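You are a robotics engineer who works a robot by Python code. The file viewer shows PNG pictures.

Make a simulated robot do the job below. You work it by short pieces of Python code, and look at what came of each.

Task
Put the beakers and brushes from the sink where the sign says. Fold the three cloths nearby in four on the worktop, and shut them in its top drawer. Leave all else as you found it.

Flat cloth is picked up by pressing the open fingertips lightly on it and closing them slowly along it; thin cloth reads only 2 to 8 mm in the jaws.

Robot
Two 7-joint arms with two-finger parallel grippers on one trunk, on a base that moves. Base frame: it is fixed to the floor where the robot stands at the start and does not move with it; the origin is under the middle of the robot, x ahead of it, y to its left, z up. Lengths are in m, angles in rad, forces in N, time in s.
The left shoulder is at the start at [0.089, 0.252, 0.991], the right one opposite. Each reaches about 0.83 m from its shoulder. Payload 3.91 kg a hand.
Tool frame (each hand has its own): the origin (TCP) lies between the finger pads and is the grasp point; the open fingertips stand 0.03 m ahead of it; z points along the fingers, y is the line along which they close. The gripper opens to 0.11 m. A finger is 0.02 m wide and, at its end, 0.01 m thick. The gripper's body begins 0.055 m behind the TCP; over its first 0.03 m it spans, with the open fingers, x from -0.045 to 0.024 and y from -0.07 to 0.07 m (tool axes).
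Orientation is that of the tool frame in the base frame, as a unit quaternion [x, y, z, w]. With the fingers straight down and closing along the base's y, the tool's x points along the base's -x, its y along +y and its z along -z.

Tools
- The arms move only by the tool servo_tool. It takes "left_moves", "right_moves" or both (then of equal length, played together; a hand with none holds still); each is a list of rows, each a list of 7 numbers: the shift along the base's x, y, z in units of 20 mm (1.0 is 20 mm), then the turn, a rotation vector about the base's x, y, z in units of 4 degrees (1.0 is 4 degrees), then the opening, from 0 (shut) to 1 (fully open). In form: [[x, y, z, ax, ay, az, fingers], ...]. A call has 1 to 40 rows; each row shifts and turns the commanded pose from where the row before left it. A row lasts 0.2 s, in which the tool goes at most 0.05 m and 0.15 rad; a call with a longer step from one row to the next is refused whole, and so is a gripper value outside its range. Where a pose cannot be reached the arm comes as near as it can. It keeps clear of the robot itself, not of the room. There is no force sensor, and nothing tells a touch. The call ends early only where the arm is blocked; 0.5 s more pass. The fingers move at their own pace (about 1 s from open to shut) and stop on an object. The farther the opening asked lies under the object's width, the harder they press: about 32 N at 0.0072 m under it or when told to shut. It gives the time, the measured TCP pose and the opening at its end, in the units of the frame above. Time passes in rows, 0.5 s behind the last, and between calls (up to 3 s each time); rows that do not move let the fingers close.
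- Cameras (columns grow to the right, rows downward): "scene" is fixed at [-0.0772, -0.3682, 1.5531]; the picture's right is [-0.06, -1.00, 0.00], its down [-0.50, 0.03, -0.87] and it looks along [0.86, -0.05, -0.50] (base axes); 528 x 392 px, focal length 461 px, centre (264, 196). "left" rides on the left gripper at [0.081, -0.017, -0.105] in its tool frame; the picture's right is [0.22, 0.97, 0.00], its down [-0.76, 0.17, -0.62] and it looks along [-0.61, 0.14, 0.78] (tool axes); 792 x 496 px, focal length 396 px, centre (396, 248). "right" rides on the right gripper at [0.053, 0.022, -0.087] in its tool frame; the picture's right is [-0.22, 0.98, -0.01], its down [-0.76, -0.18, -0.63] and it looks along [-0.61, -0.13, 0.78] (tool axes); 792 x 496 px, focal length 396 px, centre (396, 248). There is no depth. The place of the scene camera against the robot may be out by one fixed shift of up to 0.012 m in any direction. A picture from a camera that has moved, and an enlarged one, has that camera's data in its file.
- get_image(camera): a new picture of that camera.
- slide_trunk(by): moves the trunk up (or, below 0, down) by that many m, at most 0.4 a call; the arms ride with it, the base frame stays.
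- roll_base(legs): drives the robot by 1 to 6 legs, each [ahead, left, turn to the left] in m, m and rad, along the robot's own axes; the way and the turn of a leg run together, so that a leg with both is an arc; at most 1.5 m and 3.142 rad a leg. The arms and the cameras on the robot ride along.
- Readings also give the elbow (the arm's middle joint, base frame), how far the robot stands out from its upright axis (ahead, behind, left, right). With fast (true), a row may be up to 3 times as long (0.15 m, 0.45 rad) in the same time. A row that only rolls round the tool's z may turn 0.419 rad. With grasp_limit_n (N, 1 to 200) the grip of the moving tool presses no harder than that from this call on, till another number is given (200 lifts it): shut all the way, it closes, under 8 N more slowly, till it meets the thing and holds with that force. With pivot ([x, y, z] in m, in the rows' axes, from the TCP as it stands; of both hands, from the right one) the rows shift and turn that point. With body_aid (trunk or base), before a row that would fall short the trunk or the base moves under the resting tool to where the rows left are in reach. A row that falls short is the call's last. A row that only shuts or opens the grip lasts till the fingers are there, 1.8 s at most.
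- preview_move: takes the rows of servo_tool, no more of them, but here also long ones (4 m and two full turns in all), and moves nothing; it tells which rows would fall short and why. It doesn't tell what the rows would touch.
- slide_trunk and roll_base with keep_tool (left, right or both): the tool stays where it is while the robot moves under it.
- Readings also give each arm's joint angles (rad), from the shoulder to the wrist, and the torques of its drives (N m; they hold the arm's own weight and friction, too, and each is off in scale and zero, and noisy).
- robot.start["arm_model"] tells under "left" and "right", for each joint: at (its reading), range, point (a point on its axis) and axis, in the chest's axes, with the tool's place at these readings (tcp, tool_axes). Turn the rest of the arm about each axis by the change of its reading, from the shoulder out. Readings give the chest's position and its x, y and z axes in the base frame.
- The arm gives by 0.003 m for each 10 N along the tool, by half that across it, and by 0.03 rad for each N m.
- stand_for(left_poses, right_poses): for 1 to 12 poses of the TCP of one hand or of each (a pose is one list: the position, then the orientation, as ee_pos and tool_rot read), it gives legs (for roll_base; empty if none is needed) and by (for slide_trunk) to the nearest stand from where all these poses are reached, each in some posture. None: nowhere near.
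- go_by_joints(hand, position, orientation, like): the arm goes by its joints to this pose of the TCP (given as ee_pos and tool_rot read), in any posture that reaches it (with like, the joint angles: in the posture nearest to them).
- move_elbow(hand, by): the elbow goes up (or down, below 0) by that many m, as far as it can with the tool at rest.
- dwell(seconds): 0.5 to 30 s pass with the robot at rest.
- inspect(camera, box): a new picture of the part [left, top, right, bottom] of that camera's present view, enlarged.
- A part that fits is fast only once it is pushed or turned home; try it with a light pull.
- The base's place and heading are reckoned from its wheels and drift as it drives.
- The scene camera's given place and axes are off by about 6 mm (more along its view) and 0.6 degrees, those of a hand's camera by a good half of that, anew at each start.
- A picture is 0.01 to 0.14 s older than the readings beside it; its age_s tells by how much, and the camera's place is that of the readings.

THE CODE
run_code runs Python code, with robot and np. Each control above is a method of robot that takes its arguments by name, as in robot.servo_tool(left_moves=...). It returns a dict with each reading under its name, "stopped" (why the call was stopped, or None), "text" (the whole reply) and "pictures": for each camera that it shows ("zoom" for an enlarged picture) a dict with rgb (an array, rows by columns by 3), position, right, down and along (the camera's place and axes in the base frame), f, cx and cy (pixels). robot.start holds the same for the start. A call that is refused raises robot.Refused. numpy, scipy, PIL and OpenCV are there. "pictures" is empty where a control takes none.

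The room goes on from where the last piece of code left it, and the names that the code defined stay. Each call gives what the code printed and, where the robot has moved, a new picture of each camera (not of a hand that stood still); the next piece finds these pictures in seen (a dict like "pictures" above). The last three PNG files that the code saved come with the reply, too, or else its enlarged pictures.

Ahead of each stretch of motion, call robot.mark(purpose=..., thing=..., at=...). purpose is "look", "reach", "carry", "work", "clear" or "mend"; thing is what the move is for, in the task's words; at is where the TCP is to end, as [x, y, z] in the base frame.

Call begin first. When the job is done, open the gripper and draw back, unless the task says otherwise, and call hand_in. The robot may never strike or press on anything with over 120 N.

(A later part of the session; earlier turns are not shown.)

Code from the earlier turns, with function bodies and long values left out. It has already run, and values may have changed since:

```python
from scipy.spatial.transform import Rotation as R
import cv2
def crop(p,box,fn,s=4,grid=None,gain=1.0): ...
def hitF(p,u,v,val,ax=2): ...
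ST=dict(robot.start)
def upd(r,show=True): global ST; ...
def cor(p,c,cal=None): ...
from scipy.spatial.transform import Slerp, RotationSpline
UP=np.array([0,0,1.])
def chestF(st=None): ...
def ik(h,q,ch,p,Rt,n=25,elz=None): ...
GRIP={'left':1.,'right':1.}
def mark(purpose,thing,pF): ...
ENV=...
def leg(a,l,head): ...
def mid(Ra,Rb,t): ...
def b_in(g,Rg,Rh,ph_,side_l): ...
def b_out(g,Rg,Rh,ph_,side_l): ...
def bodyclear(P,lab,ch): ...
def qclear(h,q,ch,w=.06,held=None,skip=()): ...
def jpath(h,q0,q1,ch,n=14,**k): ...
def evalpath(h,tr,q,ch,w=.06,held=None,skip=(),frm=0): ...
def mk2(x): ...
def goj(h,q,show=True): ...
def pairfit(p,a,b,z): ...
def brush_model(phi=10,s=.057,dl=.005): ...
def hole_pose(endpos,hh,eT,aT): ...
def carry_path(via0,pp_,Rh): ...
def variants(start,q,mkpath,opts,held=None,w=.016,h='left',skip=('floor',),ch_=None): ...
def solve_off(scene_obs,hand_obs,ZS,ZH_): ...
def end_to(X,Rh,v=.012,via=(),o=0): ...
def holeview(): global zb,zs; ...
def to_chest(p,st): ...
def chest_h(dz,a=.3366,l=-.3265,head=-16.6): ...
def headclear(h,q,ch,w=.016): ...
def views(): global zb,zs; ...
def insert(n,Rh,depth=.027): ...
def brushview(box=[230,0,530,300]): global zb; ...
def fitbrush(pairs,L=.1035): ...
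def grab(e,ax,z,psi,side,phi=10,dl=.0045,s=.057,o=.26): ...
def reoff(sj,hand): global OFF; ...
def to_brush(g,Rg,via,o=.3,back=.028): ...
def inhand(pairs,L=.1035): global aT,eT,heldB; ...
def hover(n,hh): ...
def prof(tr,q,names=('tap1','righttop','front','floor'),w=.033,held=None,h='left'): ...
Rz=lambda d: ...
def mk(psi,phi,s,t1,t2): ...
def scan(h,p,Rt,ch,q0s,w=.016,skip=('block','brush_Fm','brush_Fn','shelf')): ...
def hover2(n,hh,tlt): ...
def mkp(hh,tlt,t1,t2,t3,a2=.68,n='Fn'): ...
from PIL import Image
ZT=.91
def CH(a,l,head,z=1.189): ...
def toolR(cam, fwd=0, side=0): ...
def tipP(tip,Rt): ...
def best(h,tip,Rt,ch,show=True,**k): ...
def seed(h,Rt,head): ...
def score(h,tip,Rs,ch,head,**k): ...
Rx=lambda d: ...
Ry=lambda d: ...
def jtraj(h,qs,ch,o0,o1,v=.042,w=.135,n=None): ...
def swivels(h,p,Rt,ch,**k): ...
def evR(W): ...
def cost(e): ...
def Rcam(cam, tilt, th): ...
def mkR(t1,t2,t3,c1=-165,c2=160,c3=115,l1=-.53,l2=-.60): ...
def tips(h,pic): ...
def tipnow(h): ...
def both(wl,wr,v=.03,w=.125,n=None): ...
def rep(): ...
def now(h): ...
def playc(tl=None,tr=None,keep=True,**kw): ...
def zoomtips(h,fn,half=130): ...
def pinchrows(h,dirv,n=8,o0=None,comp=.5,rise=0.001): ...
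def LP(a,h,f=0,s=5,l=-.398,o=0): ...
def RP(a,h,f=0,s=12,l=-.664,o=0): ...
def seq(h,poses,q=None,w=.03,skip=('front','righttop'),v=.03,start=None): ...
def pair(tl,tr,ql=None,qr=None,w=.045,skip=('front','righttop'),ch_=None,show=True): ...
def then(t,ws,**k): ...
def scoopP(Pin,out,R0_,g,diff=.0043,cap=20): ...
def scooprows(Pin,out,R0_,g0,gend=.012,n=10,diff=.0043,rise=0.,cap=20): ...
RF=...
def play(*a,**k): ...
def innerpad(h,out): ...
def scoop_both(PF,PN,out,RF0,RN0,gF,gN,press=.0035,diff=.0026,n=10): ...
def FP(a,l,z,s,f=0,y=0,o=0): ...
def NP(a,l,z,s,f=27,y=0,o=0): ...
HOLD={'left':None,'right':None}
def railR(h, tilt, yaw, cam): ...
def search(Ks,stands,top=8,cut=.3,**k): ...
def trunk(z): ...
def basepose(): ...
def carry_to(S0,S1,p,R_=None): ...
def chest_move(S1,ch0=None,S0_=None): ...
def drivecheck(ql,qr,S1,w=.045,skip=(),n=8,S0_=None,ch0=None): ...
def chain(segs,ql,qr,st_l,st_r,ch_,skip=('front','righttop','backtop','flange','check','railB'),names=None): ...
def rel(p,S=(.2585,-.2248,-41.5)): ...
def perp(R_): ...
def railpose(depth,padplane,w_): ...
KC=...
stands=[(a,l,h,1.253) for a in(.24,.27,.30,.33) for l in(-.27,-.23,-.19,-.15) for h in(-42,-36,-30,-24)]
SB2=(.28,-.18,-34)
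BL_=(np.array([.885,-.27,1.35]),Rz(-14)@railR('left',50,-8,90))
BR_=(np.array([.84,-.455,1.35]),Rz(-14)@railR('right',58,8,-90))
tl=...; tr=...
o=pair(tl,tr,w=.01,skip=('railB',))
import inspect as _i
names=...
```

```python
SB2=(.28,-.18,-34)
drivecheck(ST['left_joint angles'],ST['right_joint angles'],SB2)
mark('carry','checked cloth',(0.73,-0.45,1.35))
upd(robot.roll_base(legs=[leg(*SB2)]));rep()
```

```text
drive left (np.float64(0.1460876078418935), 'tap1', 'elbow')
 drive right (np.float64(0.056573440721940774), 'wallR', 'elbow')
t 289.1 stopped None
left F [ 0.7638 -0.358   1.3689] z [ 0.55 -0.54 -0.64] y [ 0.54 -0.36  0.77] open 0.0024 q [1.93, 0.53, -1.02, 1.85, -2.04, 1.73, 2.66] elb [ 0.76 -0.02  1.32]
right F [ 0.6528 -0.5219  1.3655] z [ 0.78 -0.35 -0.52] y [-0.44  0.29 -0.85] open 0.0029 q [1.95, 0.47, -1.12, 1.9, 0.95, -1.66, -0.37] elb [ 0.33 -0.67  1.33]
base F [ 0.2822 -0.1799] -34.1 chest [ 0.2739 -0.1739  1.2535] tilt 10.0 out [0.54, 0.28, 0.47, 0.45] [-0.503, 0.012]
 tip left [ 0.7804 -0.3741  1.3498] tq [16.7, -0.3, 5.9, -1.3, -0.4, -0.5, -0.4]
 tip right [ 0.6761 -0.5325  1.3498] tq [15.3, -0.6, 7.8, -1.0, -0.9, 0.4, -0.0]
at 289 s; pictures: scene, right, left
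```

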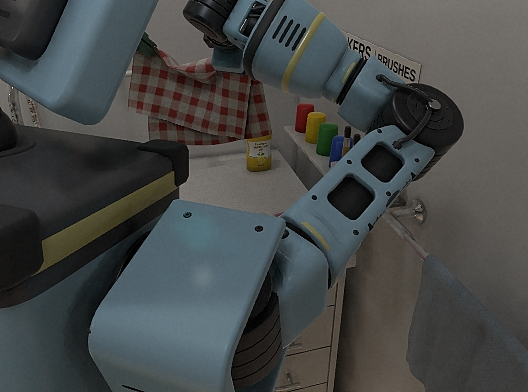

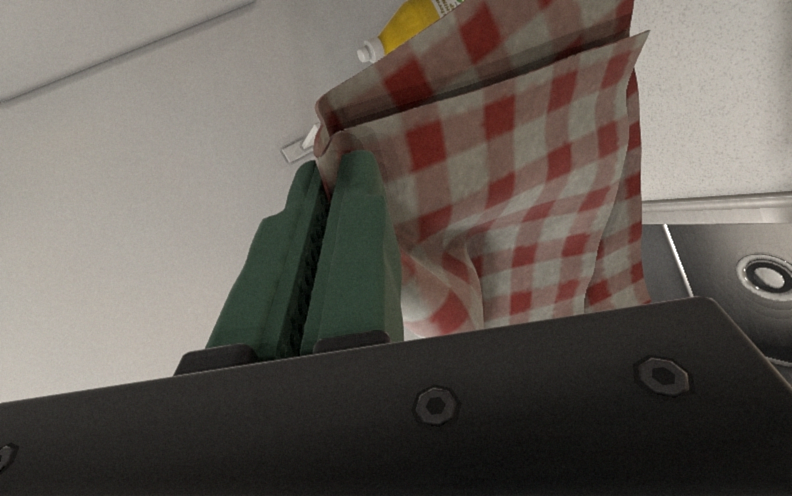

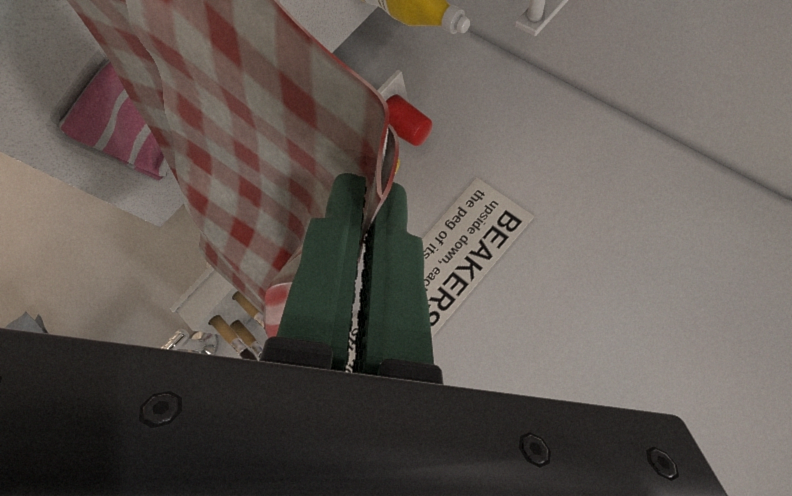

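```python
print(ST['t'] if 't' in ST else None);rep()
def spacing(tl,tr):
    d=[np.linalg.norm((a[0]+a[1][:,2]*.03)-(b[0]+b[1][:,2]*.03)) for a,b in zip(tl,tr)];return round(min(d),4),round(max(d),4)
def holdpath(keys,n):
    # keys: list of (centre, heading_deg, spacing, RL, RR); smooth spline through them, n rows
    from scipy.interpolate import PchipInterpolator
    from scipy.spatial.transform import RotationSpline
    C=np.array([k[0] for k in keys]);H=np.array([k[1] for k in keys],float);S=np.array([k[2] for k in keys],float)
    seg=[max(np.linalg.norm(C[i+1]-C[i])+abs(H[i+1]-H[i])*np.pi/180*.095, .25*max(R.from_matrix(keys[i+1][j]@keys[i][j].T).magnitude() for j in(3,4))) for i in range(len(keys)-1)]
    s=np.r_[0,np.cumsum(seg)];s/=s[-1]
    fC=PchipInterpolator(s,C);fH=PchipInterpolator(s,H);fS=PchipInterpolator(s,S)
    sl=[Slerp(s,R.from_matrix([k[j] for k in keys])) for j in(3,4)]
    u=np.linspace(0,1,n+1);w=np.minimum(1,np.minimum(u[1:]/.12+.15,(1-u[:-1])/.15+.1));tt=np.cumsum(w);tt/=tt[-1]
    tl=[];tr=[]
    for t in tt:
        t=min(t,1);c=fC(t);h=np.radians(fH(t));d=np.array([np.cos(h),np.sin(h),0])*fS(t)/2
        RL_,RR_=sl[0](t).as_matrix(),sl[1](t).as_matrix()
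        tl.append((tipP(c+d,RL_),RL_,0.));tr.append((tipP(c-d,RR_),RR_,0.))
    return tl,tr
def key0():
    a,b=[now(h)[0]+now(h)[1][:,2]*.03 for h in('left','right')];d=a-b
    return ((a+b)/2,np.degrees(np.arctan2(d[1],d[0])),np.linalg.norm(d),now('left')[1],now('right')[1])
k0=key0();print(k0[:3])
for fL,fR,s1,s2 in [(0,27,10,-12),(0,15,10,-12),(-5,12,10,-20),(5,20,10,-20)]:
    K=lambda l,z,s:(np.array([.754,l,z]),0,.19,FP(0,0,0,s,fL)[1],NP(0,0,0,s,fR)[1])
    km=(np.array([.745,-.34,1.25]),25,.188,mid(k0[3],K(0,0,s1)[3],.56),mid(k0[4],K(0,0,s1)[4],.56))
    keys=[k0,km,K(-.27,1.10,s1),K(-.31,1.055,s1-5),K(-.37,1.01,0),K(-.43,.965,s2*.6),K(-.479,.928,s2)]
    tl,tr=holdpath(keys,32);print(fL,fR,s1,s2,spacing(tl,tr));o=pair(tl,tr,w=.02,skip=('front','righttop','flange'))
```

```text
289.1
 tip left [ 0.7804 -0.3741  1.3498] tq [16.7, -0.3, 5.9, -1.3, -0.4, -0.5, -0.4]
 tip right [ 0.6761 -0.5325  1.3498] tq [15.3, -0.6, 7.8, -1.0, -0.9, 0.4, -0.0]
(array([ 0.72824477, -0.45332504,  1.34980075]), np.float64(56.6526198204826), np.float64(0.18961491300413222))
0 27 10 -12 (np.float64(0.188), np.float64(0.19))
left 32 [1.58, -0.17, -1.58, 0.31, -1.75, 1.5, 1.08] 0.076 ('tap1', 'fore', 19) b 0.127 mg 0.15 err 0.045 q4 0.19-1.85
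right 32 [1.18, 0.53, -1.24, 1.79, 1.02, -1.18, 0.62] 0.019 ('towel', 'elbow', 31) b 0.065 mg 0.03 err 0.000 q4 1.79-1.93
 apart 0.117 at row 27
0 15 10 -12 (np.float64(0.188), np.float64(0.19))
left 32 [1.58, -0.17, -1.58, 0.31, -1.75, 1.5, 1.08] 0.076 ('tap1', 'fore', 19) b 0.127 mg 0.15 err 0.045 q4 0.19-1.85
right 32 [1.29, 0.44, -1.28, 1.62, 1.21, -1.34, 0.53] 0.032 ('towel', 'elbow', 31) b 0.091 mg 0.04 err 0.000 q4 1.62-1.91
 apart 0.093 at row 27
-5 12 10 -20 (np.float64(0.188), np.float64(0.19))
left 32 [1.58, -0.22, -1.59, 0.22, -1.74, 1.59, 1.05] 0.069 ('tap1', 'fore', 19) b 0.123 mg 0.18 err 0.073 q4 0.22-1.85
right 32 [1.26, 0.43, -1.23, 1.52, 1.37, -1.34, 0.42] 0.033 ('towel', 'elbow', 31) b 0.097 mg 0.03 err 0.000 q4 1.52-1.91
 apart 0.093 at row 29
5 20 10 -20 (np.float64(0.188), np.float64(0.19))
left 32 [1.57, -0.25, -1.59, 0.25, -1.89, 1.55, 1.09] 0.083 ('tap1', 'fore', 20) b 0.120 mg 0.15 err 0.055 q4 0.25-1.85
right 32 [1.2, 0.5, -1.19, 1.65, 1.26, -1.23, 0.48] 0.023 ('towel', 'elbow', 31) b 0.082 mg 0.03 err 0.000 q4 1.65-1.91
 apart 0.088 at row 30
at 289 s; pictures: none, as the robot has not moved
```

```python
for z in(1.25,1.19,1.13,1.07):
    print('z',z,trunk(z),CH(.282,-.18,-34,z)[0].round(3))
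    ch_=CH(.282,-.18,-34,z)
    for f,s in[(0,0),(0,10),(15,0),(15,-10),(25,-10),(25,0)]:
        o=best('left',np.array([.849,-.479,.928]),FP(0,0,0,s,f)[1],ch_,show=False,w=.02,skip=('front','righttop','flange'))
        print('  L f',f,'s',s,None if o is None else (round(o['sc'],2),o['q'].round(2).tolist()))
```

```text
z 1.25 {'cx': -0.002906250000000006, 'cz': 1.25, 'tilt': 10.762500000000001} [ 0.28  -0.178  1.25 ]
  L f 0 s 0 None
  L f 0 s 10 (1.2, [1.5, 0.05, -1.27, 0.64, -1.88, 1.37, 1.14])
  L f 15 s 0 (1.2, [1.51, -0.02, -1.4, 0.71, -2.12, 1.43, 1.33])
  L f 15 s -10 None
  L f 25 s -10 (0.75, [1.56, -0.18, -1.63, 0.53, -2.12, 1.45, 1.34])
  L f 25 s 0 (1.2, [1.49, 0.02, -1.45, 0.89, -2.29, 1.45, 1.5])
z 1.19 {'cx': 0.02990625, 'cz': 1.19, 'tilt': 21.6375} [ 0.307 -0.197  1.19 ]
  L f 0 s 0 (1.2, [1.78, 0.04, -1.27, 0.75, -1.91, 1.64, 1.26])
  L f 0 s 10 (1.2, [1.71, 0.2, -1.21, 1.02, -1.9, 1.53, 1.35])
  L f 15 s 0 (1.2, [1.75, 0.11, -1.33, 1.05, -2.12, 1.63, 1.47])
  L f 15 s -10 (1.2, [1.9, -0.04, -1.64, 0.78, -1.84, 1.61, 1.39])
  L f 25 s -10 (1.2, [1.89, -0.0, -1.68, 0.96, -1.99, 1.61, 1.53])
  L f 25 s 0 (1.2, [1.8, 0.13, -1.5, 1.18, -2.16, 1.59, 1.63])
z 1.13 {'cx': 0.05033333333333336, 'cz': 1.13, 'tilt': 28.076190476190487} [ 0.324 -0.208  1.13 ]
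  L f 0 s 0 (1.2, [2.12, 0.14, -1.6, 0.93, -1.51, 1.59, 1.39])
  L f 0 s 10 (1.2, [1.95, 0.26, -1.28, 1.16, -1.76, 1.59, 1.45])
  L f 15 s 0 (1.2, [2.07, 0.18, -1.52, 1.18, -1.85, 1.63, 1.59])
  L f 15 s -10 (1.2, [2.22, 0.02, -1.83, 0.96, -1.57, 1.61, 1.48])
  L f 25 s -10 (1.2, [2.23, 0.03, -1.86, 1.11, -1.72, 1.6, 1.62])
  L f 25 s 0 (1.2, [2.14, 0.17, -1.68, 1.3, -1.9, 1.57, 1.73])
z 1.07 {'cx': 0.06236885245901637, 'cz': 1.07, 'tilt': 32.026229508196714} [ 0.334 -0.215  1.07 ]
  L f 0 s 0 (1.2, [2.33, 0.15, -1.65, 0.97, -1.38, 1.64, 1.41])
  L f 0 s 10 (1.2, [2.17, 0.29, -1.36, 1.19, -1.6, 1.62, 1.5])
  L f 15 s 0 (1.2, [2.37, 0.18, -1.71, 1.21, -1.58, 1.57, 1.61])
  L f 15 s -10 (1.2, [2.49, 0.0, -2.0, 1.0, -1.31, 1.58, 1.47])
  L f 25 s -10 (1.2, [2.43, 0.05, -1.87, 1.15, -1.6, 1.64, 1.6])
  L f 25 s 0 (1.2, [2.38, 0.18, -1.74, 1.34, -1.73, 1.58, 1.73])
at 289 s; pictures: none, as the robot has not moved
```

```python
def slidesim(z1,ql,qr,pl,pr,S=None,z0=None,n=8,w=.02,skip=('front','righttop','flange'),follow=True):
    S=S or basepose();z0=z0 or chestF()[0][2];qs={'left':np.array(ql),'right':np.array(qr)};worst={}
    for t in np.linspace(0,1,n+1)[1:]:
        z=z0+(z1-z0)*t;c=CH(*S,z)
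        for h,p_ in(('left',pl),('right',pr)):
            qs[h],e,_=ik(h,qs[h],c,p_[0]+UP*(z-z0)*follow,p_[1],n=8);d=qclear(h,qs[h],c,w=w,skip=skip)
            if h not in worst or d[0]<worst[h][0]:worst[h]=(round(float(d[0]),3),d[1],d[2],round(float(d[3]),3),round(float(e),4))
    print(' slide',worst,qs['left'].round(2).tolist(),qs['right'].round(2).tolist());return qs['left'],qs['right'],c
SK=('front','righttop','flange')
for z1 in(1.21,1.19):
  ql,qr,c=slidesim(z1,ST['left_joint angles'],ST['right_joint angles'],now('left'),now('right'))
  k1=(k0[0]+UP*(z1-chestF()[0][2]),)+k0[1:]
  for fL,fR,s1,s2 in [(10,15,15,-5),(12,10,15,-8),(8,8,15,0)]:
    K=lambda l,z,s:(np.array([.754,l,z]),0,.19,FP(0,0,0,s,fL)[1],NP(0,0,0,s,fR)[1])
    km=(np.array([.745,-.34,1.2]),25,.188,mid(k0[3],K(0,0,s1)[3],.56),mid(k0[4],K(0,0,s1)[4],.56))
    keys=[k1,km,K(-.27,1.10,s1),K(-.31,1.055,s1-5),K(-.37,1.01,3),K(-.43,.965,s2*.6),K(-.479,.928,s2)]
    tl,tr=holdpath(keys,32);print(z1,fL,fR,s1,s2,spacing(tl,tr));o=pair(tl,tr,ql,qr,w=.02,skip=SK,ch_=c)
    print(np.round(o['right']['qs'][::4],2))
for x in swivels('right',tr[-1][0],tr[-1][1],c,w=.02,skip=SK)[:8]:print(round(x['sc'],2),x['q'].round(2).tolist(),x['el'].round(2).tolist(),round(x['d'],3),round(x['b'],3))
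```

```text
slide {'left': (0.101, 'tap1', 'elbow', 0.079, 0.0001), 'right': (0.074, 'wallR', 'elbow', 0.07, 0.0001)} [2.05, 0.53, -0.96, 1.94, -2.03, 1.81, 2.71] [2.08, 0.46, -1.06, 1.99, 0.96, -1.75, -0.34]
1.21 10 15 15 -5 (np.float64(0.188), np.float64(0.19))
left 32 [1.72, -0.03, -1.39, 0.71, -2.01, 1.6, 1.31] 0.067 ('tap1', 'fore', 20) b 0.082 mg 0.21 err 0.000 q4 0.71-1.96
right 32 [1.58, 0.46, -1.39, 1.81, 1.21, -1.42, 0.73] 0.004 ('towel', 'elbow', 31) b 0.037 mg 0.04 err 0.000 q4 1.63-1.99
 apart 0.091 at row 31
[[ 2.08  0.44 -1.07  1.99  0.96 -1.78 -0.3 ]
 [ 2.12  0.27 -1.16  1.97  1.05 -1.93  0.09]
 [ 2.17  0.11 -1.27  1.9   1.21 -1.96  0.5 ]
 [ 2.14 -0.08 -1.31  1.78  1.32 -1.97  0.85]
 [ 2.03 -0.24 -1.34  1.64  1.34 -1.94  1.12]
 [ 1.87 -0.06 -1.39  1.77  1.28 -1.81  1.15]
 [ 1.74  0.2  -1.39  1.86  1.23 -1.64  1.01]
 [ 1.62  0.4  -1.39  1.84  1.21 -1.48  0.82]]
1.21 12 10 15 -8 (np.float64(0.188), np.float64(0.19))
left 32 [1.73, -0.08, -1.42, 0.64, -2.03, 1.62, 1.29] 0.070 ('tap1', 'fore', 20) b 0.082 mg 0.20 err 0.000 q4 0.64-1.97
right 32 [1.6, 0.43, -1.39, 1.72, 1.32, -1.45, 0.67] 0.009 ('towel', 'elbow', 31) b 0.044 mg 0.03 err 0.000 q4 1.54-1.99
 apart 0.068 at row 31
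[[ 2.08  0.44 -1.07  1.99  0.96 -1.78 -0.3 ]
 [ 2.13  0.26 -1.16  1.96  1.06 -1.94  0.09]
 [ 2.19  0.09 -1.28  1.86  1.25 -1.97  0.5 ]
 [ 2.16 -0.1  -1.33  1.72  1.38 -1.97  0.83]
 [ 2.05 -0.26 -1.35  1.56  1.42 -1.95  1.09]
 [ 1.9  -0.09 -1.4   1.68  1.37 -1.82  1.12]
 [ 1.76  0.17 -1.4   1.78  1.32 -1.66  0.98]
 [ 1.64  0.37 -1.39  1.76  1.32 -1.5   0.76]]
1.21 8 8 15 0 (np.float64(0.188), np.float64(0.19))
left 32 [1.7, 0.05, -1.35, 0.83, -1.99, 1.56, 1.34] 0.065 ('tap1', 'fore', 20) b 0.082 mg 0.21 err 0.000 q4 0.83-1.96
right 32 [1.67, 0.37, -1.47, 1.71, 1.28, -1.52, 0.73] 0.026 ('towel', 'elbow', 31) b 0.045 mg 0.03 err 0.000 q4 1.51-1.99
 apart 0.078 at row 31
[[ 2.08  0.44 -1.07  1.99  0.96 -1.78 -0.3 ]
 [ 2.14  0.26 -1.17  1.95  1.06 -1.94  0.09]
 [ 2.21  0.09 -1.3   1.84  1.27 -1.97  0.5 ]
 [ 2.18 -0.11 -1.34  1.69  1.4  -1.97  0.83]
 [ 2.07 -0.27 -1.36  1.53  1.46 -1.94  1.08]
 [ 1.91 -0.1  -1.41  1.65  1.41 -1.82  1.1 ]
 [ 1.79  0.15 -1.42  1.75  1.36 -1.67  0.97]
 [ 1.69  0.32 -1.45  1.74  1.3  -1.56  0.8 ]]
 slide {'left': (0.083, 'tap1', 'elbow', 0.049, 0.0), 'right': (0.069, 'wallR', 'elbow', 0.043, 0.0)} [2.11, 0.53, -0.94, 1.97, -2.02, 1.84, 2.73] [2.13, 0.45, -1.04, 2.01, 0.96, -1.79, -0.32]
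1.19 10 15 15 -5 (np.float64(0.188), np.float64(0.19))
left 32 [1.79, 0.02, -1.37, 0.83, -2.01, 1.67, 1.36] 0.060 ('tap1', 'fore', 19) b 0.051 mg 0.17 err 0.000 q4 0.83-1.98
right 32 [1.7, 0.47, -1.4, 1.86, 1.25, -1.44, 0.78] -0.008 ('towel', 'elbow', 31) b 0.005 mg 0.03 err 0.000 q4 1.64-2.01
 apart 0.092 at row 31
[[ 2.14  0.43 -1.04  2.01  0.97 -1.81 -0.28]
 [ 2.2   0.25 -1.13  1.98  1.08 -1.97  0.12]
 [ 2.3   0.09 -1.27  1.88  1.29 -1.96  0.55]
 [ 2.26 -0.1  -1.3   1.76  1.39 -1.97  0.89]
 [ 2.15 -0.24 -1.33  1.64  1.42 -1.93  1.15]
 [ 1.99 -0.06 -1.38  1.79  1.35 -1.81  1.18]
 [ 1.85  0.2  -1.39  1.89  1.29 -1.65  1.05]
 [ 1.74  0.41 -1.4   1.89  1.26 -1.49  0.86]]
1.19 12 10 15 -8 (np.float64(0.188), np.float64(0.19))
left 32 [1.81, -0.02, -1.4, 0.78, -2.03, 1.69, 1.35] 0.063 ('tap1', 'fore', 19) b 0.051 mg 0.17 err 0.000 q4 0.78-1.98
right 32 [1.71, 0.45, -1.4, 1.77, 1.37, -1.46, 0.71] -0.003 ('towel', 'elbow', 31) b 0.010 mg 0.03 err 0.000 q4 1.55-2.01
 apart 0.073 at row 31
[[ 2.14  0.43 -1.04  2.01  0.97 -1.82 -0.28]
 [ 2.27  0.26 -1.2   1.96  1.14 -1.92  0.15]
 [ 2.33  0.07 -1.29  1.84  1.34 -1.96  0.55]
 [ 2.29 -0.12 -1.32  1.69  1.45 -1.97  0.87]
 [ 2.18 -0.26 -1.34  1.55  1.5  -1.93  1.12]
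 [ 2.02 -0.08 -1.4   1.7   1.44 -1.81  1.14]
 [ 1.88  0.18 -1.41  1.81  1.39 -1.66  1.01]
 [ 1.76  0.39 -1.4   1.8   1.37 -1.51  0.8 ]]
1.19 8 8 15 0 (np.float64(0.188), np.float64(0.19))
left 32 [1.77, 0.09, -1.32, 0.93, -1.99, 1.62, 1.39] 0.058 ('tap1', 'fore', 19) b 0.051 mg 0.17 err 0.000 q4 0.93-1.97
right 32 [1.78, 0.38, -1.48, 1.77, 1.33, -1.53, 0.78] 0.015 ('towel', 'elbow', 31) b 0.012 mg 0.04 err 0.000 q4 1.52-2.01
 apart 0.081 at row 31
[[ 2.14  0.43 -1.04  2.01  0.97 -1.82 -0.28]
 [ 2.28  0.26 -1.2   1.95  1.15 -1.92  0.15]
 [ 2.34  0.07 -1.3   1.82  1.35 -1.96  0.54]
 [ 2.3  -0.13 -1.33  1.67  1.48 -1.97  0.86]
 [ 2.2  -0.27 -1.36  1.52  1.54 -1.93  1.11]
 [ 2.04 -0.09 -1.41  1.67  1.48 -1.81  1.13]
 [ 1.91  0.16 -1.43  1.78  1.42 -1.67  1.  ]
 [ 1.81  0.33 -1.46  1.78  1.35 -1.57  0.84]]
0.61 [1.57, 0.34, -1.22, 1.77, 1.16, -1.74, 0.71] [0.39, -0.66, 1.07] 0.021 0.175
0.6 [1.48, 0.3, -1.11, 1.77, 1.07, -1.83, 0.66] [0.39, -0.64, 1.05] 0.034 0.171
0.31 [1.39, 0.25, -1.0, 1.77, 0.98, -1.91, 0.61] [0.39, -0.63, 1.02] 0.051 0.164
0.05 [1.32, 0.2, -0.9, 1.77, 0.88, -1.99, 0.54] [0.39, -0.61, 1.0] 0.07 0.155
at 289 s; pictures: none, as the robot has not moved
```

```python
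def layplan(fL,fR,fRm,sL,sR,zm=1.19,tm=.6,lend=-.462,n=32,hm=27):
    def K(l,z,t,f=None):
        return (np.array([.754,l,z]),0,.19,FP(0,0,0,sL[0]*(1-t)+sL[1]*t,fL)[1],NP(0,0,0,sR[0]*(1-t)+sR[1]*t,fRm*(1-t)+fR*t)[1])
    A=K(lend+.205,1.10,0)
    km=(np.array([.75,-.33,zm]),hm,.188,mid(k0[3],A[3],tm),mid(k0[4],A[4],tm))
    keys=[k0,km,A,K(lend+.167,1.055,.2),K(lend+.108,1.01,.5),K(lend+.049,.965,.78),K(lend,.927,1)]
    return holdpath(keys,n)
for args in [(14,18,28,(12,0),(0,-8)),(14,18,24,(10,0),(-5,-8)),(12,15,22,(10,0),(-8,-8))]:
    tl,tr=layplan(*args);print(args,spacing(tl,tr));o=pair(tl,tr,w=.02,skip=SK)
    print(np.round(o['right']['qs'][::4],2))
```

```text
(14, 18, 28, (12, 0), (0, -8)) (np.float64(0.188), np.float64(0.19))
left 32 [1.51, 0.03, -1.44, 0.75, -2.06, 1.42, 1.34] 0.091 ('tap1', 'fore', 21) b 0.142 mg 0.29 err 0.000 q4 0.75-1.93
right 32 [1.16, 0.38, -1.15, 1.7, 0.99, -1.45, 0.57] 0.049 ('towel', 'elbow', 31) b 0.076 mg 0.08 err 0.000 q4 1.70-1.94
 apart 0.093 at row 31
[[ 1.94  0.45 -1.12  1.91  0.95 -1.67 -0.33]
 [ 1.87  0.33 -1.14  1.94  0.96 -1.8  -0.  ]
 [ 1.77  0.19 -1.14  1.94  0.96 -1.89  0.35]
 [ 1.64  0.05 -1.15  1.92  0.95 -1.93  0.68]
 [ 1.5  -0.12 -1.18  1.87  0.9  -1.91  0.99]
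 [ 1.35 -0.02 -1.21  1.89  0.85 -1.79  1.03]
 [ 1.25  0.19 -1.19  1.88  0.89 -1.65  0.87]
 [ 1.18  0.34 -1.16  1.77  0.96 -1.5   0.66]]
(14, 18, 24, (10, 0), (-5, -8)) (np.float64(0.188), np.float64(0.19))
left 32 [1.51, 0.03, -1.44, 0.75, -2.06, 1.42, 1.34] 0.091 ('tap1', 'fore', 21) b 0.142 mg 0.29 err 0.000 q4 0.75-1.92
right 32 [1.16, 0.38, -1.15, 1.7, 0.99, -1.45, 0.57] 0.049 ('towel', 'elbow', 31) b 0.095 mg 0.09 err 0.000 q4 1.70-1.92
 apart 0.093 at row 31
[[ 1.94  0.45 -1.12  1.91  0.95 -1.68 -0.33]
 [ 1.88  0.32 -1.13  1.92  0.98 -1.8  -0.  ]
 [ 1.77  0.18 -1.13  1.9   1.01 -1.89  0.34]
 [ 1.64  0.05 -1.13  1.88  1.02 -1.92  0.67]
 [ 1.5  -0.11 -1.14  1.83  0.98 -1.88  0.99]
 [ 1.34 -0.01 -1.17  1.85  0.94 -1.77  1.02]
 [ 1.25  0.19 -1.17  1.85  0.94 -1.64  0.85]
 [ 1.18  0.34 -1.16  1.76  0.97 -1.5   0.66]]
(12, 15, 22, (10, 0), (-8, -8)) (np.float64(0.188), np.float64(0.19))
left 32 [1.51, 0.02, -1.43, 0.7, -2.03, 1.42, 1.3] 0.089 ('tap1', 'fore', 21) b 0.141 mg 0.29 err 0.000 q4 0.70-1.91
right 32 [1.17, 0.36, -1.15, 1.66, 1.03, -1.49, 0.55] 0.053 ('towel', 'elbow', 31) b 0.104 mg 0.10 err 0.000 q4 1.66-1.91
 apart 0.092 at row 31
[[ 1.94  0.45 -1.12  1.91  0.95 -1.68 -0.33]
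 [ 1.88  0.32 -1.13  1.91  0.99 -1.81 -0.01]
 [ 1.77  0.18 -1.12  1.89  1.04 -1.89  0.34]
 [ 1.64  0.05 -1.11  1.86  1.06 -1.91  0.67]
 [ 1.49 -0.1  -1.12  1.81  1.03 -1.86  0.98]
 [ 1.34 -0.   -1.15  1.83  0.99 -1.75  1.01]
 [ 1.26  0.18 -1.15  1.81  1.   -1.65  0.83]
 [ 1.19  0.32 -1.15  1.72  1.02 -1.54  0.64]]
at 289 s; pictures: none, as the robot has not moved
```

```python
fL,fR,fRm,sL,sR,lend=14,18,24,(10,0),(-5,-8),-.462
def Kc(l,z,t): return (np.array([.754,l,z]),0,.19,FP(0,0,0,sL[0]*(1-t)+sL[1]*t,fL)[1],NP(0,0,0,sR[0]*(1-t)+sR[1]*t,fRm*(1-t)+fR*t)[1])
k0=key0();A_=Kc(lend+.205,1.105,0)
km=(np.array([.75,-.33,1.19]),27,.189,mid(k0[3],A_[3],.6),mid(k0[4],A_[4],.6))
tl,tr=holdpath([k0,km,A_],20);print(spacing(tl,tr));o=pair(tl,tr,w=.02,skip=SK)
print(max(R.from_matrix(a[1]@b[1].T).magnitude() for t in(tl,tr) for a,b in zip(t[1:],t[:-1])))
r=play(tl,tr,dry=True);print(r['text'][:600] if isinstance(r,dict) else r)
```

```text
(np.float64(0.189), np.float64(0.19))
left 20 [1.63, 0.83, -1.22, 1.81, -1.83, 1.66, 1.53] 0.103 ('tap1', 'fore', 19) b 0.144 mg 0.29 err 0.000 q4 1.81-1.92
right 20 [1.42, -0.11, -1.13, 1.82, 0.96, -1.84, 1.08] 0.092 ('wallR', 'elbow', 0) b 0.102 mg 0.09 err 0.000 q4 1.82-1.92
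 apart 0.111 at row 19
0.07650152789710774
preview 20 every row is in reach
every row is in reach
at 291 s; pictures: scene
```

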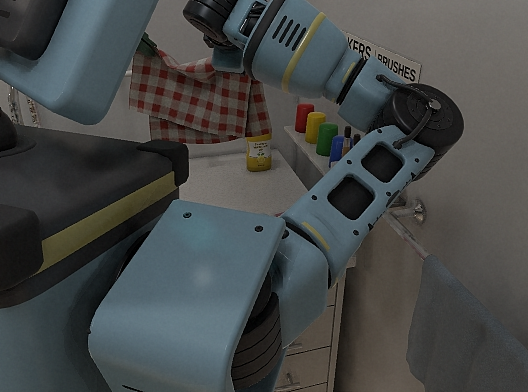

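```python
mark('carry','checked cloth',(0.754,-0.257,1.105))
playc(tl,tr);rep()
```

```text
t 295.8 stopped None
left F [ 0.8412 -0.2512  1.1343] z [ 0.24 -0.17 -0.96] y [ 0.   -0.99  0.17] open 0.0024 q [1.62, 0.83, -1.2, 1.81, -1.83, 1.68, 1.53] elb [0.76 0.07 1.23]
right F [ 0.6464 -0.2584  1.133 ] z [ 0.4   0.08 -0.91] y [-0.    1.    0.09] open 0.0029 q [1.6, -0.05, -1.28, 1.82, 1.14, -1.66, 1.18] elb [ 0.45 -0.54  1.21]
base F [ 0.2821 -0.1798] -34.1 chest [ 0.2738 -0.1736  1.2532] tilt 10.1 out [0.54, 0.28, 0.55, 0.31] [-0.503, 0.012]
 miss left [-0.5  0.7  0.6] 0.3
 miss right [-0.4  1.   0.7] 0.28
 tip left [ 0.8485 -0.2562  1.1056] tq [16.8, -0.0, 7.1, 1.3, -0.1, -0.5, -0.3]
 tip right [ 0.6585 -0.256   1.1057] tq [14.4, -1.2, 8.9, 1.5, -0.4, 0.4, -0.0]
at 296 s; pictures: scene, right, left
```

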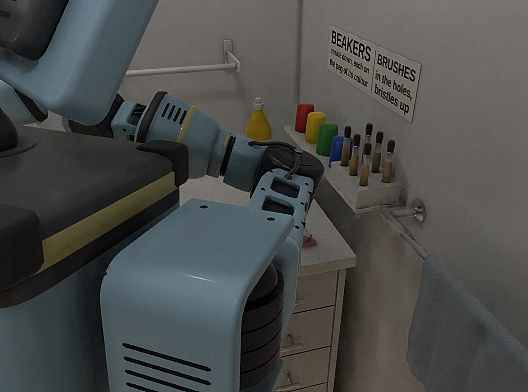

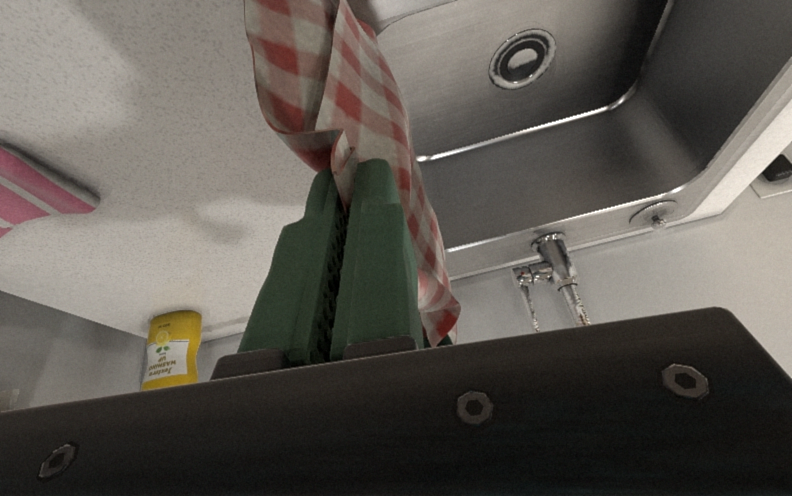

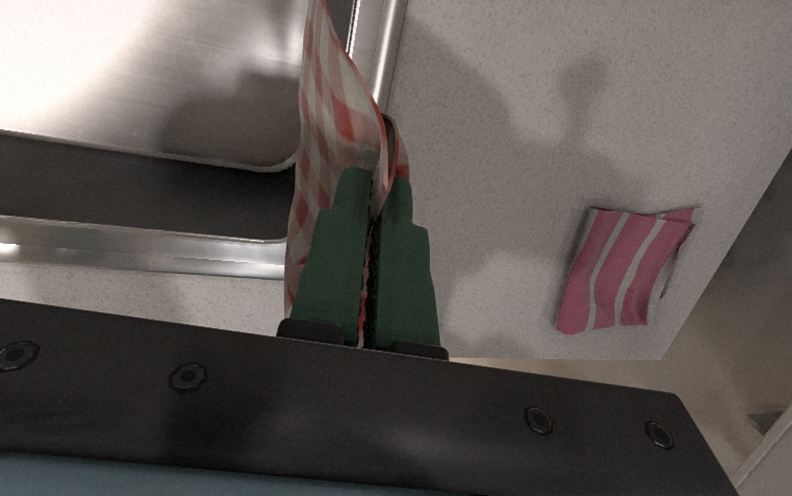

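```python
keys=[key0(),Kc(-.272,1.07,.1),Kc(-.33,1.05,.35),Kc(-.385,1.01,.6),Kc(-.428,.968,.8),Kc(lend,.926,1)]
tl,tr=holdpath(keys,17);print(spacing(tl,tr));o=pair(tl,tr,w=.02,skip=SK)
if o['right']['d']>.02 and o['left']['err']<.002:
    mark('carry','checked cloth',(0.754,lend,.955))
    playc(tl,tr);rep()
```

```text
(np.float64(0.19), np.float64(0.19))
left 17 [1.51, 0.03, -1.43, 0.75, -2.07, 1.42, 1.34] 0.092 ('tap1', 'fore', 3) b 0.142 mg 0.35 err 0.000 q4 0.75-1.80
right 17 [1.32, 0.43, -1.37, 1.7, 1.11, -1.3, 0.66] 0.034 ('towel', 'elbow', 16) b 0.106 mg 0.36 err 0.000 q4 1.70-1.87
 apart 0.092 at row 16
t 299.7 stopped None
left F [ 0.8407 -0.4612  0.9555] z [ 0.25 -0.   -0.97] y [-0. -1.  0.] open 0.0024 q [1.5, 0.04, -1.44, 0.77, -2.07, 1.42, 1.35] elb [ 0.69 -0.17  1.18]
right F [ 0.6497 -0.4661  0.9543] z [ 0.31  0.13 -0.94] y [-0.    0.99  0.14] open 0.0034 q [1.32, 0.43, -1.36, 1.7, 1.11, -1.3, 0.65] elb [ 0.33 -0.65  1.12]
base F [ 0.2822 -0.1798] -34.1 chest [ 0.2735 -0.1734  1.2535] tilt 10.0 out [0.67, 0.28, 0.31, 0.44] [-0.503, 0.012]
 miss left [-1.   0.8  0.4] 0.33
 miss right [-0.1 -0.1  0. ] 0.18
 tip left [ 0.8481 -0.4612  0.9264] tq [21.5, -0.4, 3.9, 2.4, -0.2, -0.3, -0.3]
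 tip right [ 0.659  -0.4622  0.9261] tq [15.7, 0.2, 8.0, 3.6, -0.2, 0.2, 0.0]
at 300 s; pictures: scene, right, left
```

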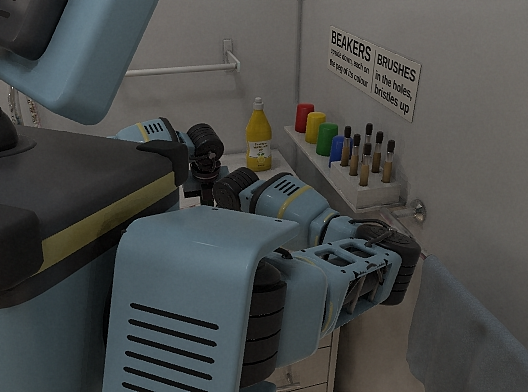

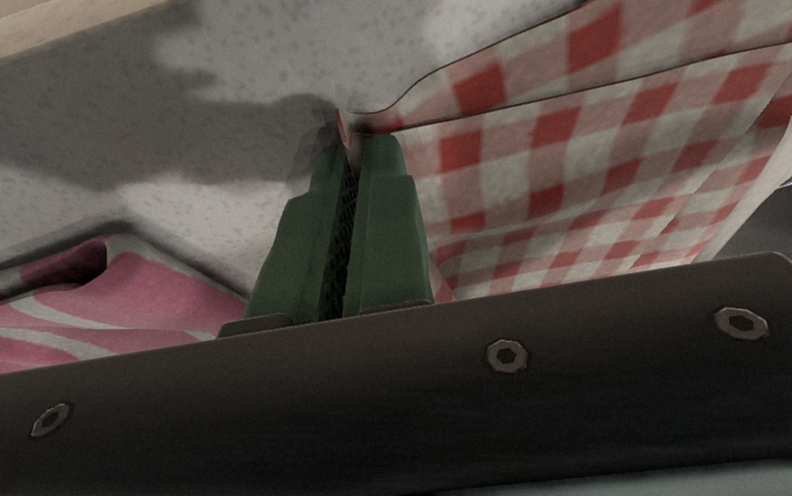

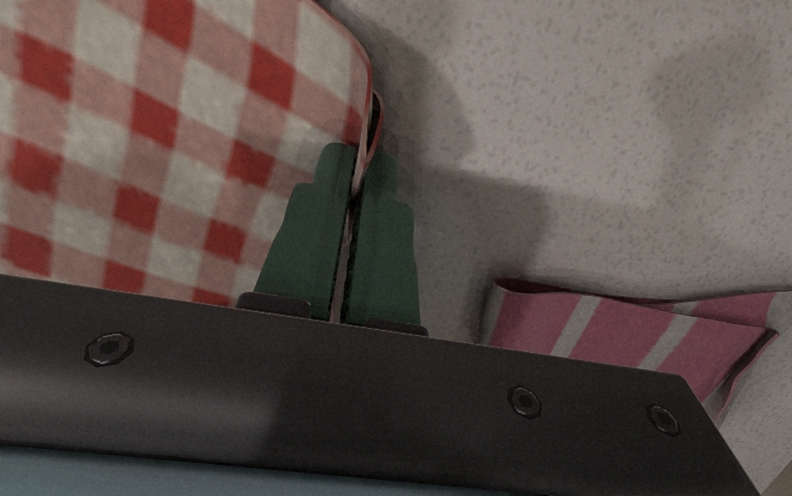

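```python
pr=cor(seen['right'],'right');pl=cor(seen['left'],'left')
print('top near edge',[hitF(pr,u,v,.914)[:2].tolist() for u,v in[(450,120),(560,94),(680,68),(790,44)]])
print('low near edge',[hitF(pr,u,v,.912)[:2].tolist() for u,v in[(425,77),(500,43),(588,2)]])
print('trailing',[hitF(pr,u,v,.913)[:2].tolist() for u,v in[(790,130),(740,200),(705,255)]])
print('table edge',[hitF(pr,u,v,.91)[:2].tolist() for u,v in[(2,58),(165,8)]])
print('far edge',[hitF(pl,u,v,.915)[:2].tolist() for u,v in[(305,0),(350,35),(370,80)]])
print('pink',hitF(pl,497,281,.92),hitF(pr,115,238,.92))
crop(pr,(300,0,792,300),'a.png',2,50,1.6)
```

```text
top near edge [[0.6608, -0.4309], [0.6645, -0.3926], [0.6696, -0.35], [0.6743, -0.31]]
low near edge [[0.6438, -0.4364], [0.6408, -0.4129], [0.6372, -0.3872]]
trailing [[0.726, -0.2784], [0.7774, -0.2751], [0.8407, -0.2674]]
table edge [[0.6046, -0.5361], [0.606, -0.4944]]
far edge [[0.897, -0.4368], [0.8905, -0.4519], [0.8788, -0.4606]]
pink [ 0.8145 -0.5256  0.92  ] [ 0.6604 -0.5524  0.92  ]
at 300 s; pictures: a.png
```

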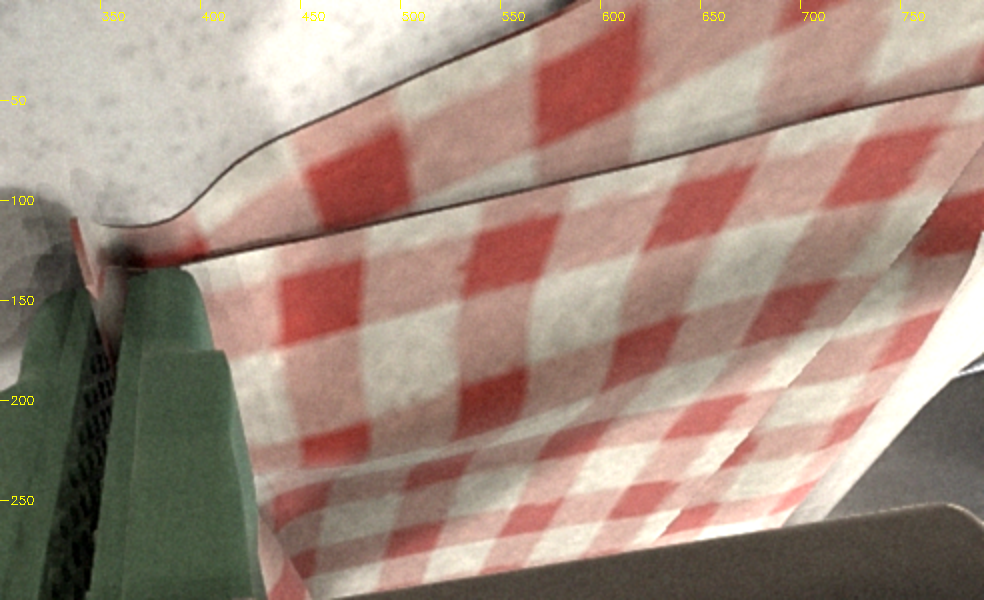

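```python
tL,tR=tipnow('left'),tipnow('right');RL0,RR0=now('left')[1],now('right')[1]
def relplan(eL,eR,n2=16):
    a=[(now('left')[0],RL0,.25)];b=[(now('right')[0],RR0,.25)]
    a+=then(a,[(tL+[0,-.022,.002],RL0,.25)],n=3);b+=then(b,[(tR+[0,-.022,.002],RR0,.25)],n=3)
    a+=then(a,[(tL+[-.003,-.02,.045],RL0,.3),eL],n=n2);b+=then(b,[(tR+[0,-.018,.045],RR0,.3),eR],n=n2)
    return a,b
for eL,eR in[((np.array([.76,-.37,1.07]),toolR(-70,8,18),.45),(np.array([.655,-.48,1.05]),toolR(-110,12,-5),.45)),
             ((np.array([.74,-.36,1.06]),toolR(-80,8,18),.45),(np.array([.66,-.485,1.05]),toolR(-100,12,-10),.45))]:
    tl,tr=relplan(eL,eR);o=pair(tl,tr,skip=SK)
```

```text
left 20 [1.62, 0.6, -1.33, 1.8, -1.83, 1.48, 0.52] 0.107 ('tap1', 'elbow', 16) b 0.133 mg 0.30 err 0.000 q4 0.52-1.80
right 20 [1.61, 0.41, -1.35, 1.68, 1.41, -1.53, -0.59] 0.029 ('towel', 'elbow', 3) b 0.180 mg 0.48 err 0.000 q4 1.68-1.74
 apart 0.062 at row 11
left 20 [1.62, 0.63, -1.36, 1.89, -1.84, 1.46, 0.42] 0.107 ('tap1', 'elbow', 15) b 0.133 mg 0.30 err 0.000 q4 0.52-1.89
right 20 [1.59, 0.43, -1.32, 1.63, 1.47, -1.49, -0.84] 0.029 ('towel', 'elbow', 3) b 0.180 mg 0.52 err 0.000 q4 1.63-1.74
 apart 0.056 at row 10
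at 300 s; pictures: none, as the robot has not moved
```

```python
tl,tr=relplan((np.array([.76,-.37,1.07]),toolR(-70,8,18),.45),(np.array([.655,-.48,1.05]),toolR(-110,12,-5),.45))
mark('clear','checked cloth',(0.70,-.43,1.09))
playc(tl,tr,keep=False);rep()
def ortho(p,fn,box=(.58,.96,-.72,-.22),z=.913,res=.0005,gain=1.5,grid=.05):
    a0,a1,l0,l1=box;A,L=np.meshgrid(np.arange(a1,a0,-res),np.arange(l1,l0,-res),indexing='ij')
    X=np.stack([A,L,np.full_like(A,z)],-1)@RF.T;d=X-np.array(p['position']);zz=d@np.array(p['along'])
    u=p['cx']+p['f']*(d@np.array(p['right']))/zz;v=p['cy']+p['f']*(d@np.array(p['down']))/zz;u[zz<=0]=-1
    im=cv2.remap(np.clip(p['rgb'].astype(float)*gain,0,255).astype(np.uint8),u.astype(np.float32),v.astype(np.float32),cv2.INTER_CUBIC)
    for a in np.arange(np.ceil(a0/grid)*grid,a1,grid):
        y=int((a1-a)/res);cv2.putText(im,'%.2f'%a,(2,y+4),0,.45,(255,255,0),1)
        for l in np.arange(np.ceil(l0/grid)*grid,l1,grid):cv2.drawMarker(im,(int((l1-l)/res),y),(0,255,255),0,7,1)
    for l in np.arange(np.ceil(l0/grid)*grid,l1,grid):cv2.putText(im,'%.2f'%l,(int((l1-l)/res)-20,12),0,.45,(255,255,0),1)
    Image.fromarray(im).save(fn)
def shot(h): return cor(robot.get_image(camera=h)['pictures'][h],h)
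pl,pr=shot('left'),shot('right');ortho(pl,'a.png');ortho(pr,'b.png')
```

```text
t 304.6 stopped None
left F [ 0.7555 -0.36    1.0986] z [ 0.13 -0.31 -0.94] y [-0.95 -0.32 -0.03] open 0.0496 q [1.62, 0.61, -1.33, 1.81, -1.83, 1.48, 0.52] elb [ 0.76 -0.    1.22]
right F [ 0.6487 -0.4826  1.0795] z [ 0.21  0.09 -0.97] y [-0.93  0.34 -0.17] open 0.0493 q [1.61, 0.42, -1.36, 1.68, 1.41, -1.52, -0.58] elb [ 0.35 -0.66  1.22]
base F [ 0.2822 -0.1798] -34.1 chest [ 0.2738 -0.1736  1.2534] tilt 10.0 out [0.55, 0.28, 0.49, 0.43] [-0.503, 0.012]
 miss left [-0.5  0.7  0.3] 0.22
 miss right [-0.1  0.   0.3] 0.13
 tip left [ 0.7595 -0.3692  1.0703] tq [18.4, 0.4, 7.5, 1.2, -0.2, -0.5, -0.3]
 tip right [ 0.6549 -0.48    1.0503] tq [17.4, 0.1, 8.8, 1.9, -0.2, 0.2, 0.0]
at 305 s; pictures: scene, right, left, a.png, b.png
```

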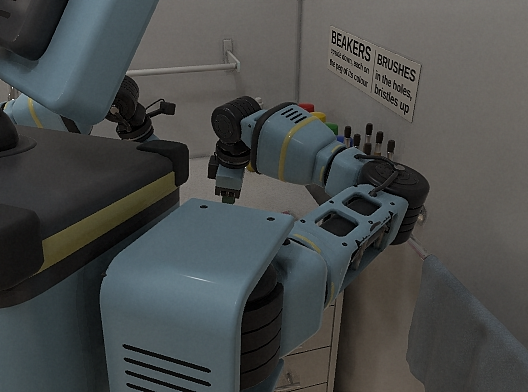

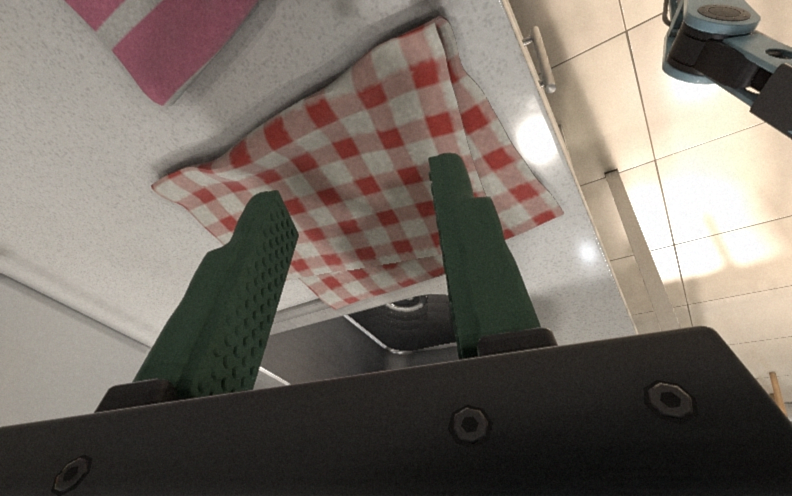

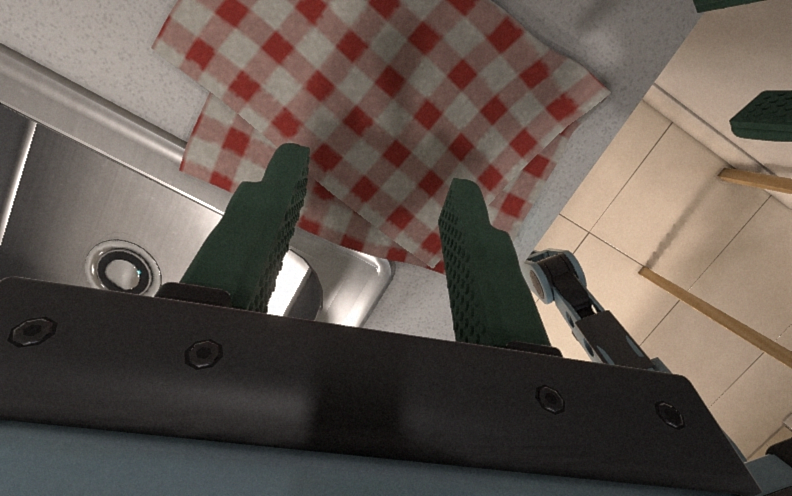

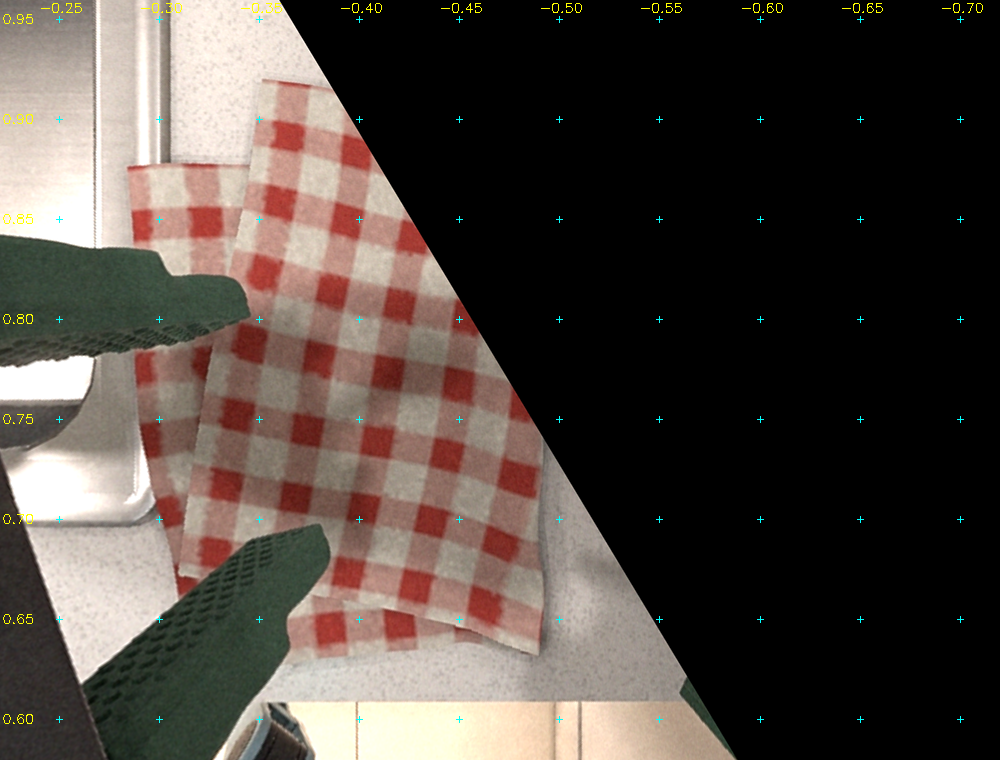

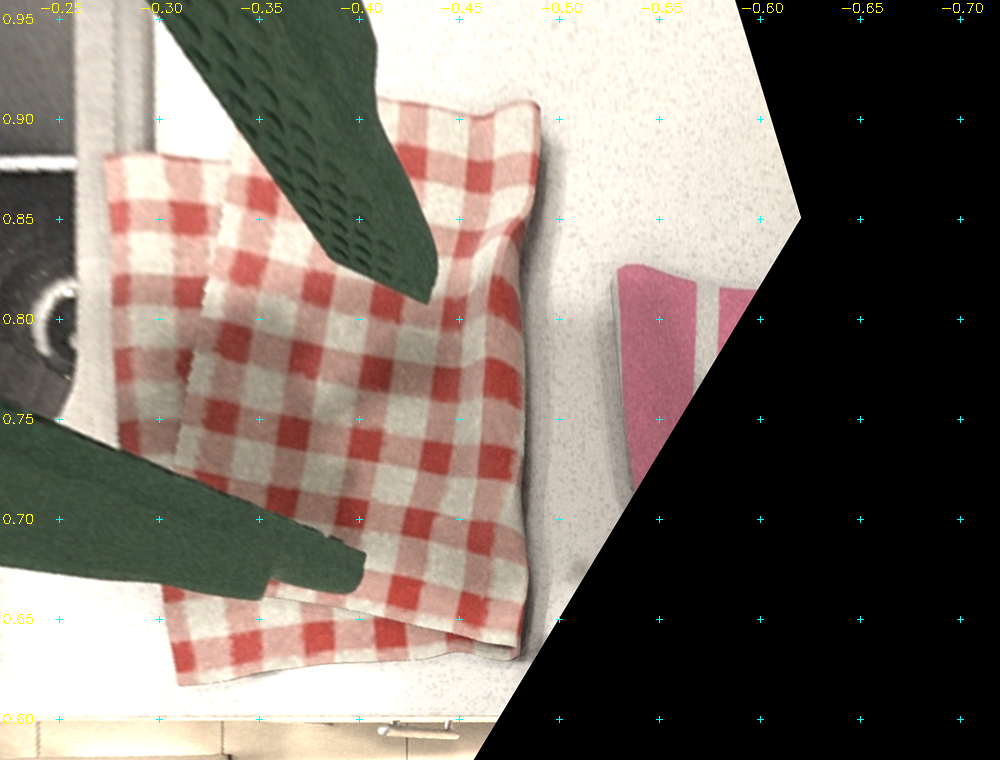

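```python
def padpose(Pin,Rt,g,inward=(1,0,0)):
    y=Rt[:,1]*np.sign(Rt[:,1]@np.array(inward,float));return np.array(Pin,float)-y*g/2
def Lsl(t,z,s=18,f=-6):
    th=np.radians(17.5*t);rel=np.array([.065,.147]);p=np.array([.635,-.485])+np.array([[np.cos(th),-np.sin(th)],[np.sin(th),np.cos(th)]])@rel
    Rt=Rz(-11+17.5*t)@toolR(-90,f,s);return (padpose([p[0],p[1],z],Rt,.05),Rt,.05/.11)
for s in(12,18):
    tl=both([Lsl(0,.96,s),Lsl(0,.926,s)],None)[0];o=pair(tl,None,skip=SK)
    t2=then(tl,[Lsl(0,.9135,s),Lsl(.5,.9135,s),Lsl(1,.9135,s)]);o=pair(t2,None,o['left']['q'],None,skip=SK)
```

```text
left 8 [1.39, 0.62, -1.45, 1.85, -1.78, 1.35, 0.05] 0.111 ('tap1', 'elbow', 0) b 0.196 mg 0.52 err 0.000 q4 1.82-1.89
right 8 [1.61, 0.42, -1.35, 1.68, 1.41, -1.52, -0.59] 0.081 ('towel', 'elbow', 0) b 0.184 mg 0.48 err 0.000 q4 1.68-1.68
 apart 0.050 at row 5
left 5 [1.33, 0.61, -1.47, 2.02, -1.96, 1.36, 0.54] 0.126 ('tap1', 'elbow', 0) b 0.163 mg 0.49 err 0.000 q4 1.85-2.02
right 5 [1.61, 0.42, -1.35, 1.68, 1.41, -1.52, -0.59] 0.081 ('towel', 'elbow', 0) b 0.184 mg 0.48 err 0.000 q4 1.68-1.68
 apart 0.069 at row 0
left 8 [1.35, 0.68, -1.42, 1.9, -1.8, 1.25, 0.03] 0.111 ('tap1', 'elbow', 0) b 0.192 mg 0.53 err 0.000 q4 1.83-1.95
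right 8 [1.61, 0.42, -1.35, 1.68, 1.41, -1.52, -0.59] 0.081 ('towel', 'elbow', 0) b 0.184 mg 0.48 err 0.000 q4 1.68-1.68
 apart 0.065 at row 5
left 5 [1.28, 0.66, -1.45, 2.09, -2.05, 1.28, 0.56] 0.128 ('tap1', 'fore', 0) b 0.153 mg 0.43 err 0.000 q4 1.90-2.09
right 5 [1.61, 0.42, -1.35, 1.68, 1.41, -1.52, -0.59] 0.081 ('towel', 'elbow', 0) b 0.184 mg 0.48 err 0.000 q4 1.68-1.68
 apart 0.086 at row 4
at 305 s; pictures: none, as the robot has not moved
```

```python
tl=both([Lsl(0,.965,12),Lsl(0,.925,12)],None,v=.022)[0]
mark('reach','checked cloth',tl[-1][0])
playc(tl,None);rep();print('inner pad',innerpad('left',(-1,0,0)))
pl,pr=shot('left'),shot('right');ortho(pr,'b.png');z_=zoomtips('left','a.png',200)
```

```text
t 307.0 stopped None
left F [ 0.6787 -0.3279  0.9567] z [-0.14 -0.19 -0.97] y [-0.98  0.19  0.11] open 0.0496 q [1.39, 0.62, -1.45, 1.85, -1.78, 1.34, 0.05] elb [0.75 0.01 1.15]
right F [ 0.6486 -0.4827  1.0796] z [ 0.21  0.09 -0.97] y [-0.93  0.34 -0.17] open 0.0493 q [1.62, 0.42, -1.35, 1.68, 1.41, -1.52, -0.58] elb [ 0.35 -0.66  1.22]
base F [ 0.2822 -0.1798] -34.1 chest [ 0.2739 -0.1738  1.2532] tilt 10.1 out [0.53, 0.28, 0.48, 0.43] [-0.503, 0.012]
 miss left [-1.1 -0.2 -0.1] 0.24
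 tip left [ 0.6744 -0.3335  0.9275] tq [16.3, 0.3, 7.8, 2.8, 0.2, -0.6, -0.3]
 tip right [ 0.6549 -0.4801  1.0504] tq [17.4, 0.0, 9.0, 1.7, -0.2, 0.2, -0.0]
inner pad [ 0.6986508  -0.33819157  0.92487317]
at 307 s; pictures: scene, left, b.png, a.png
```

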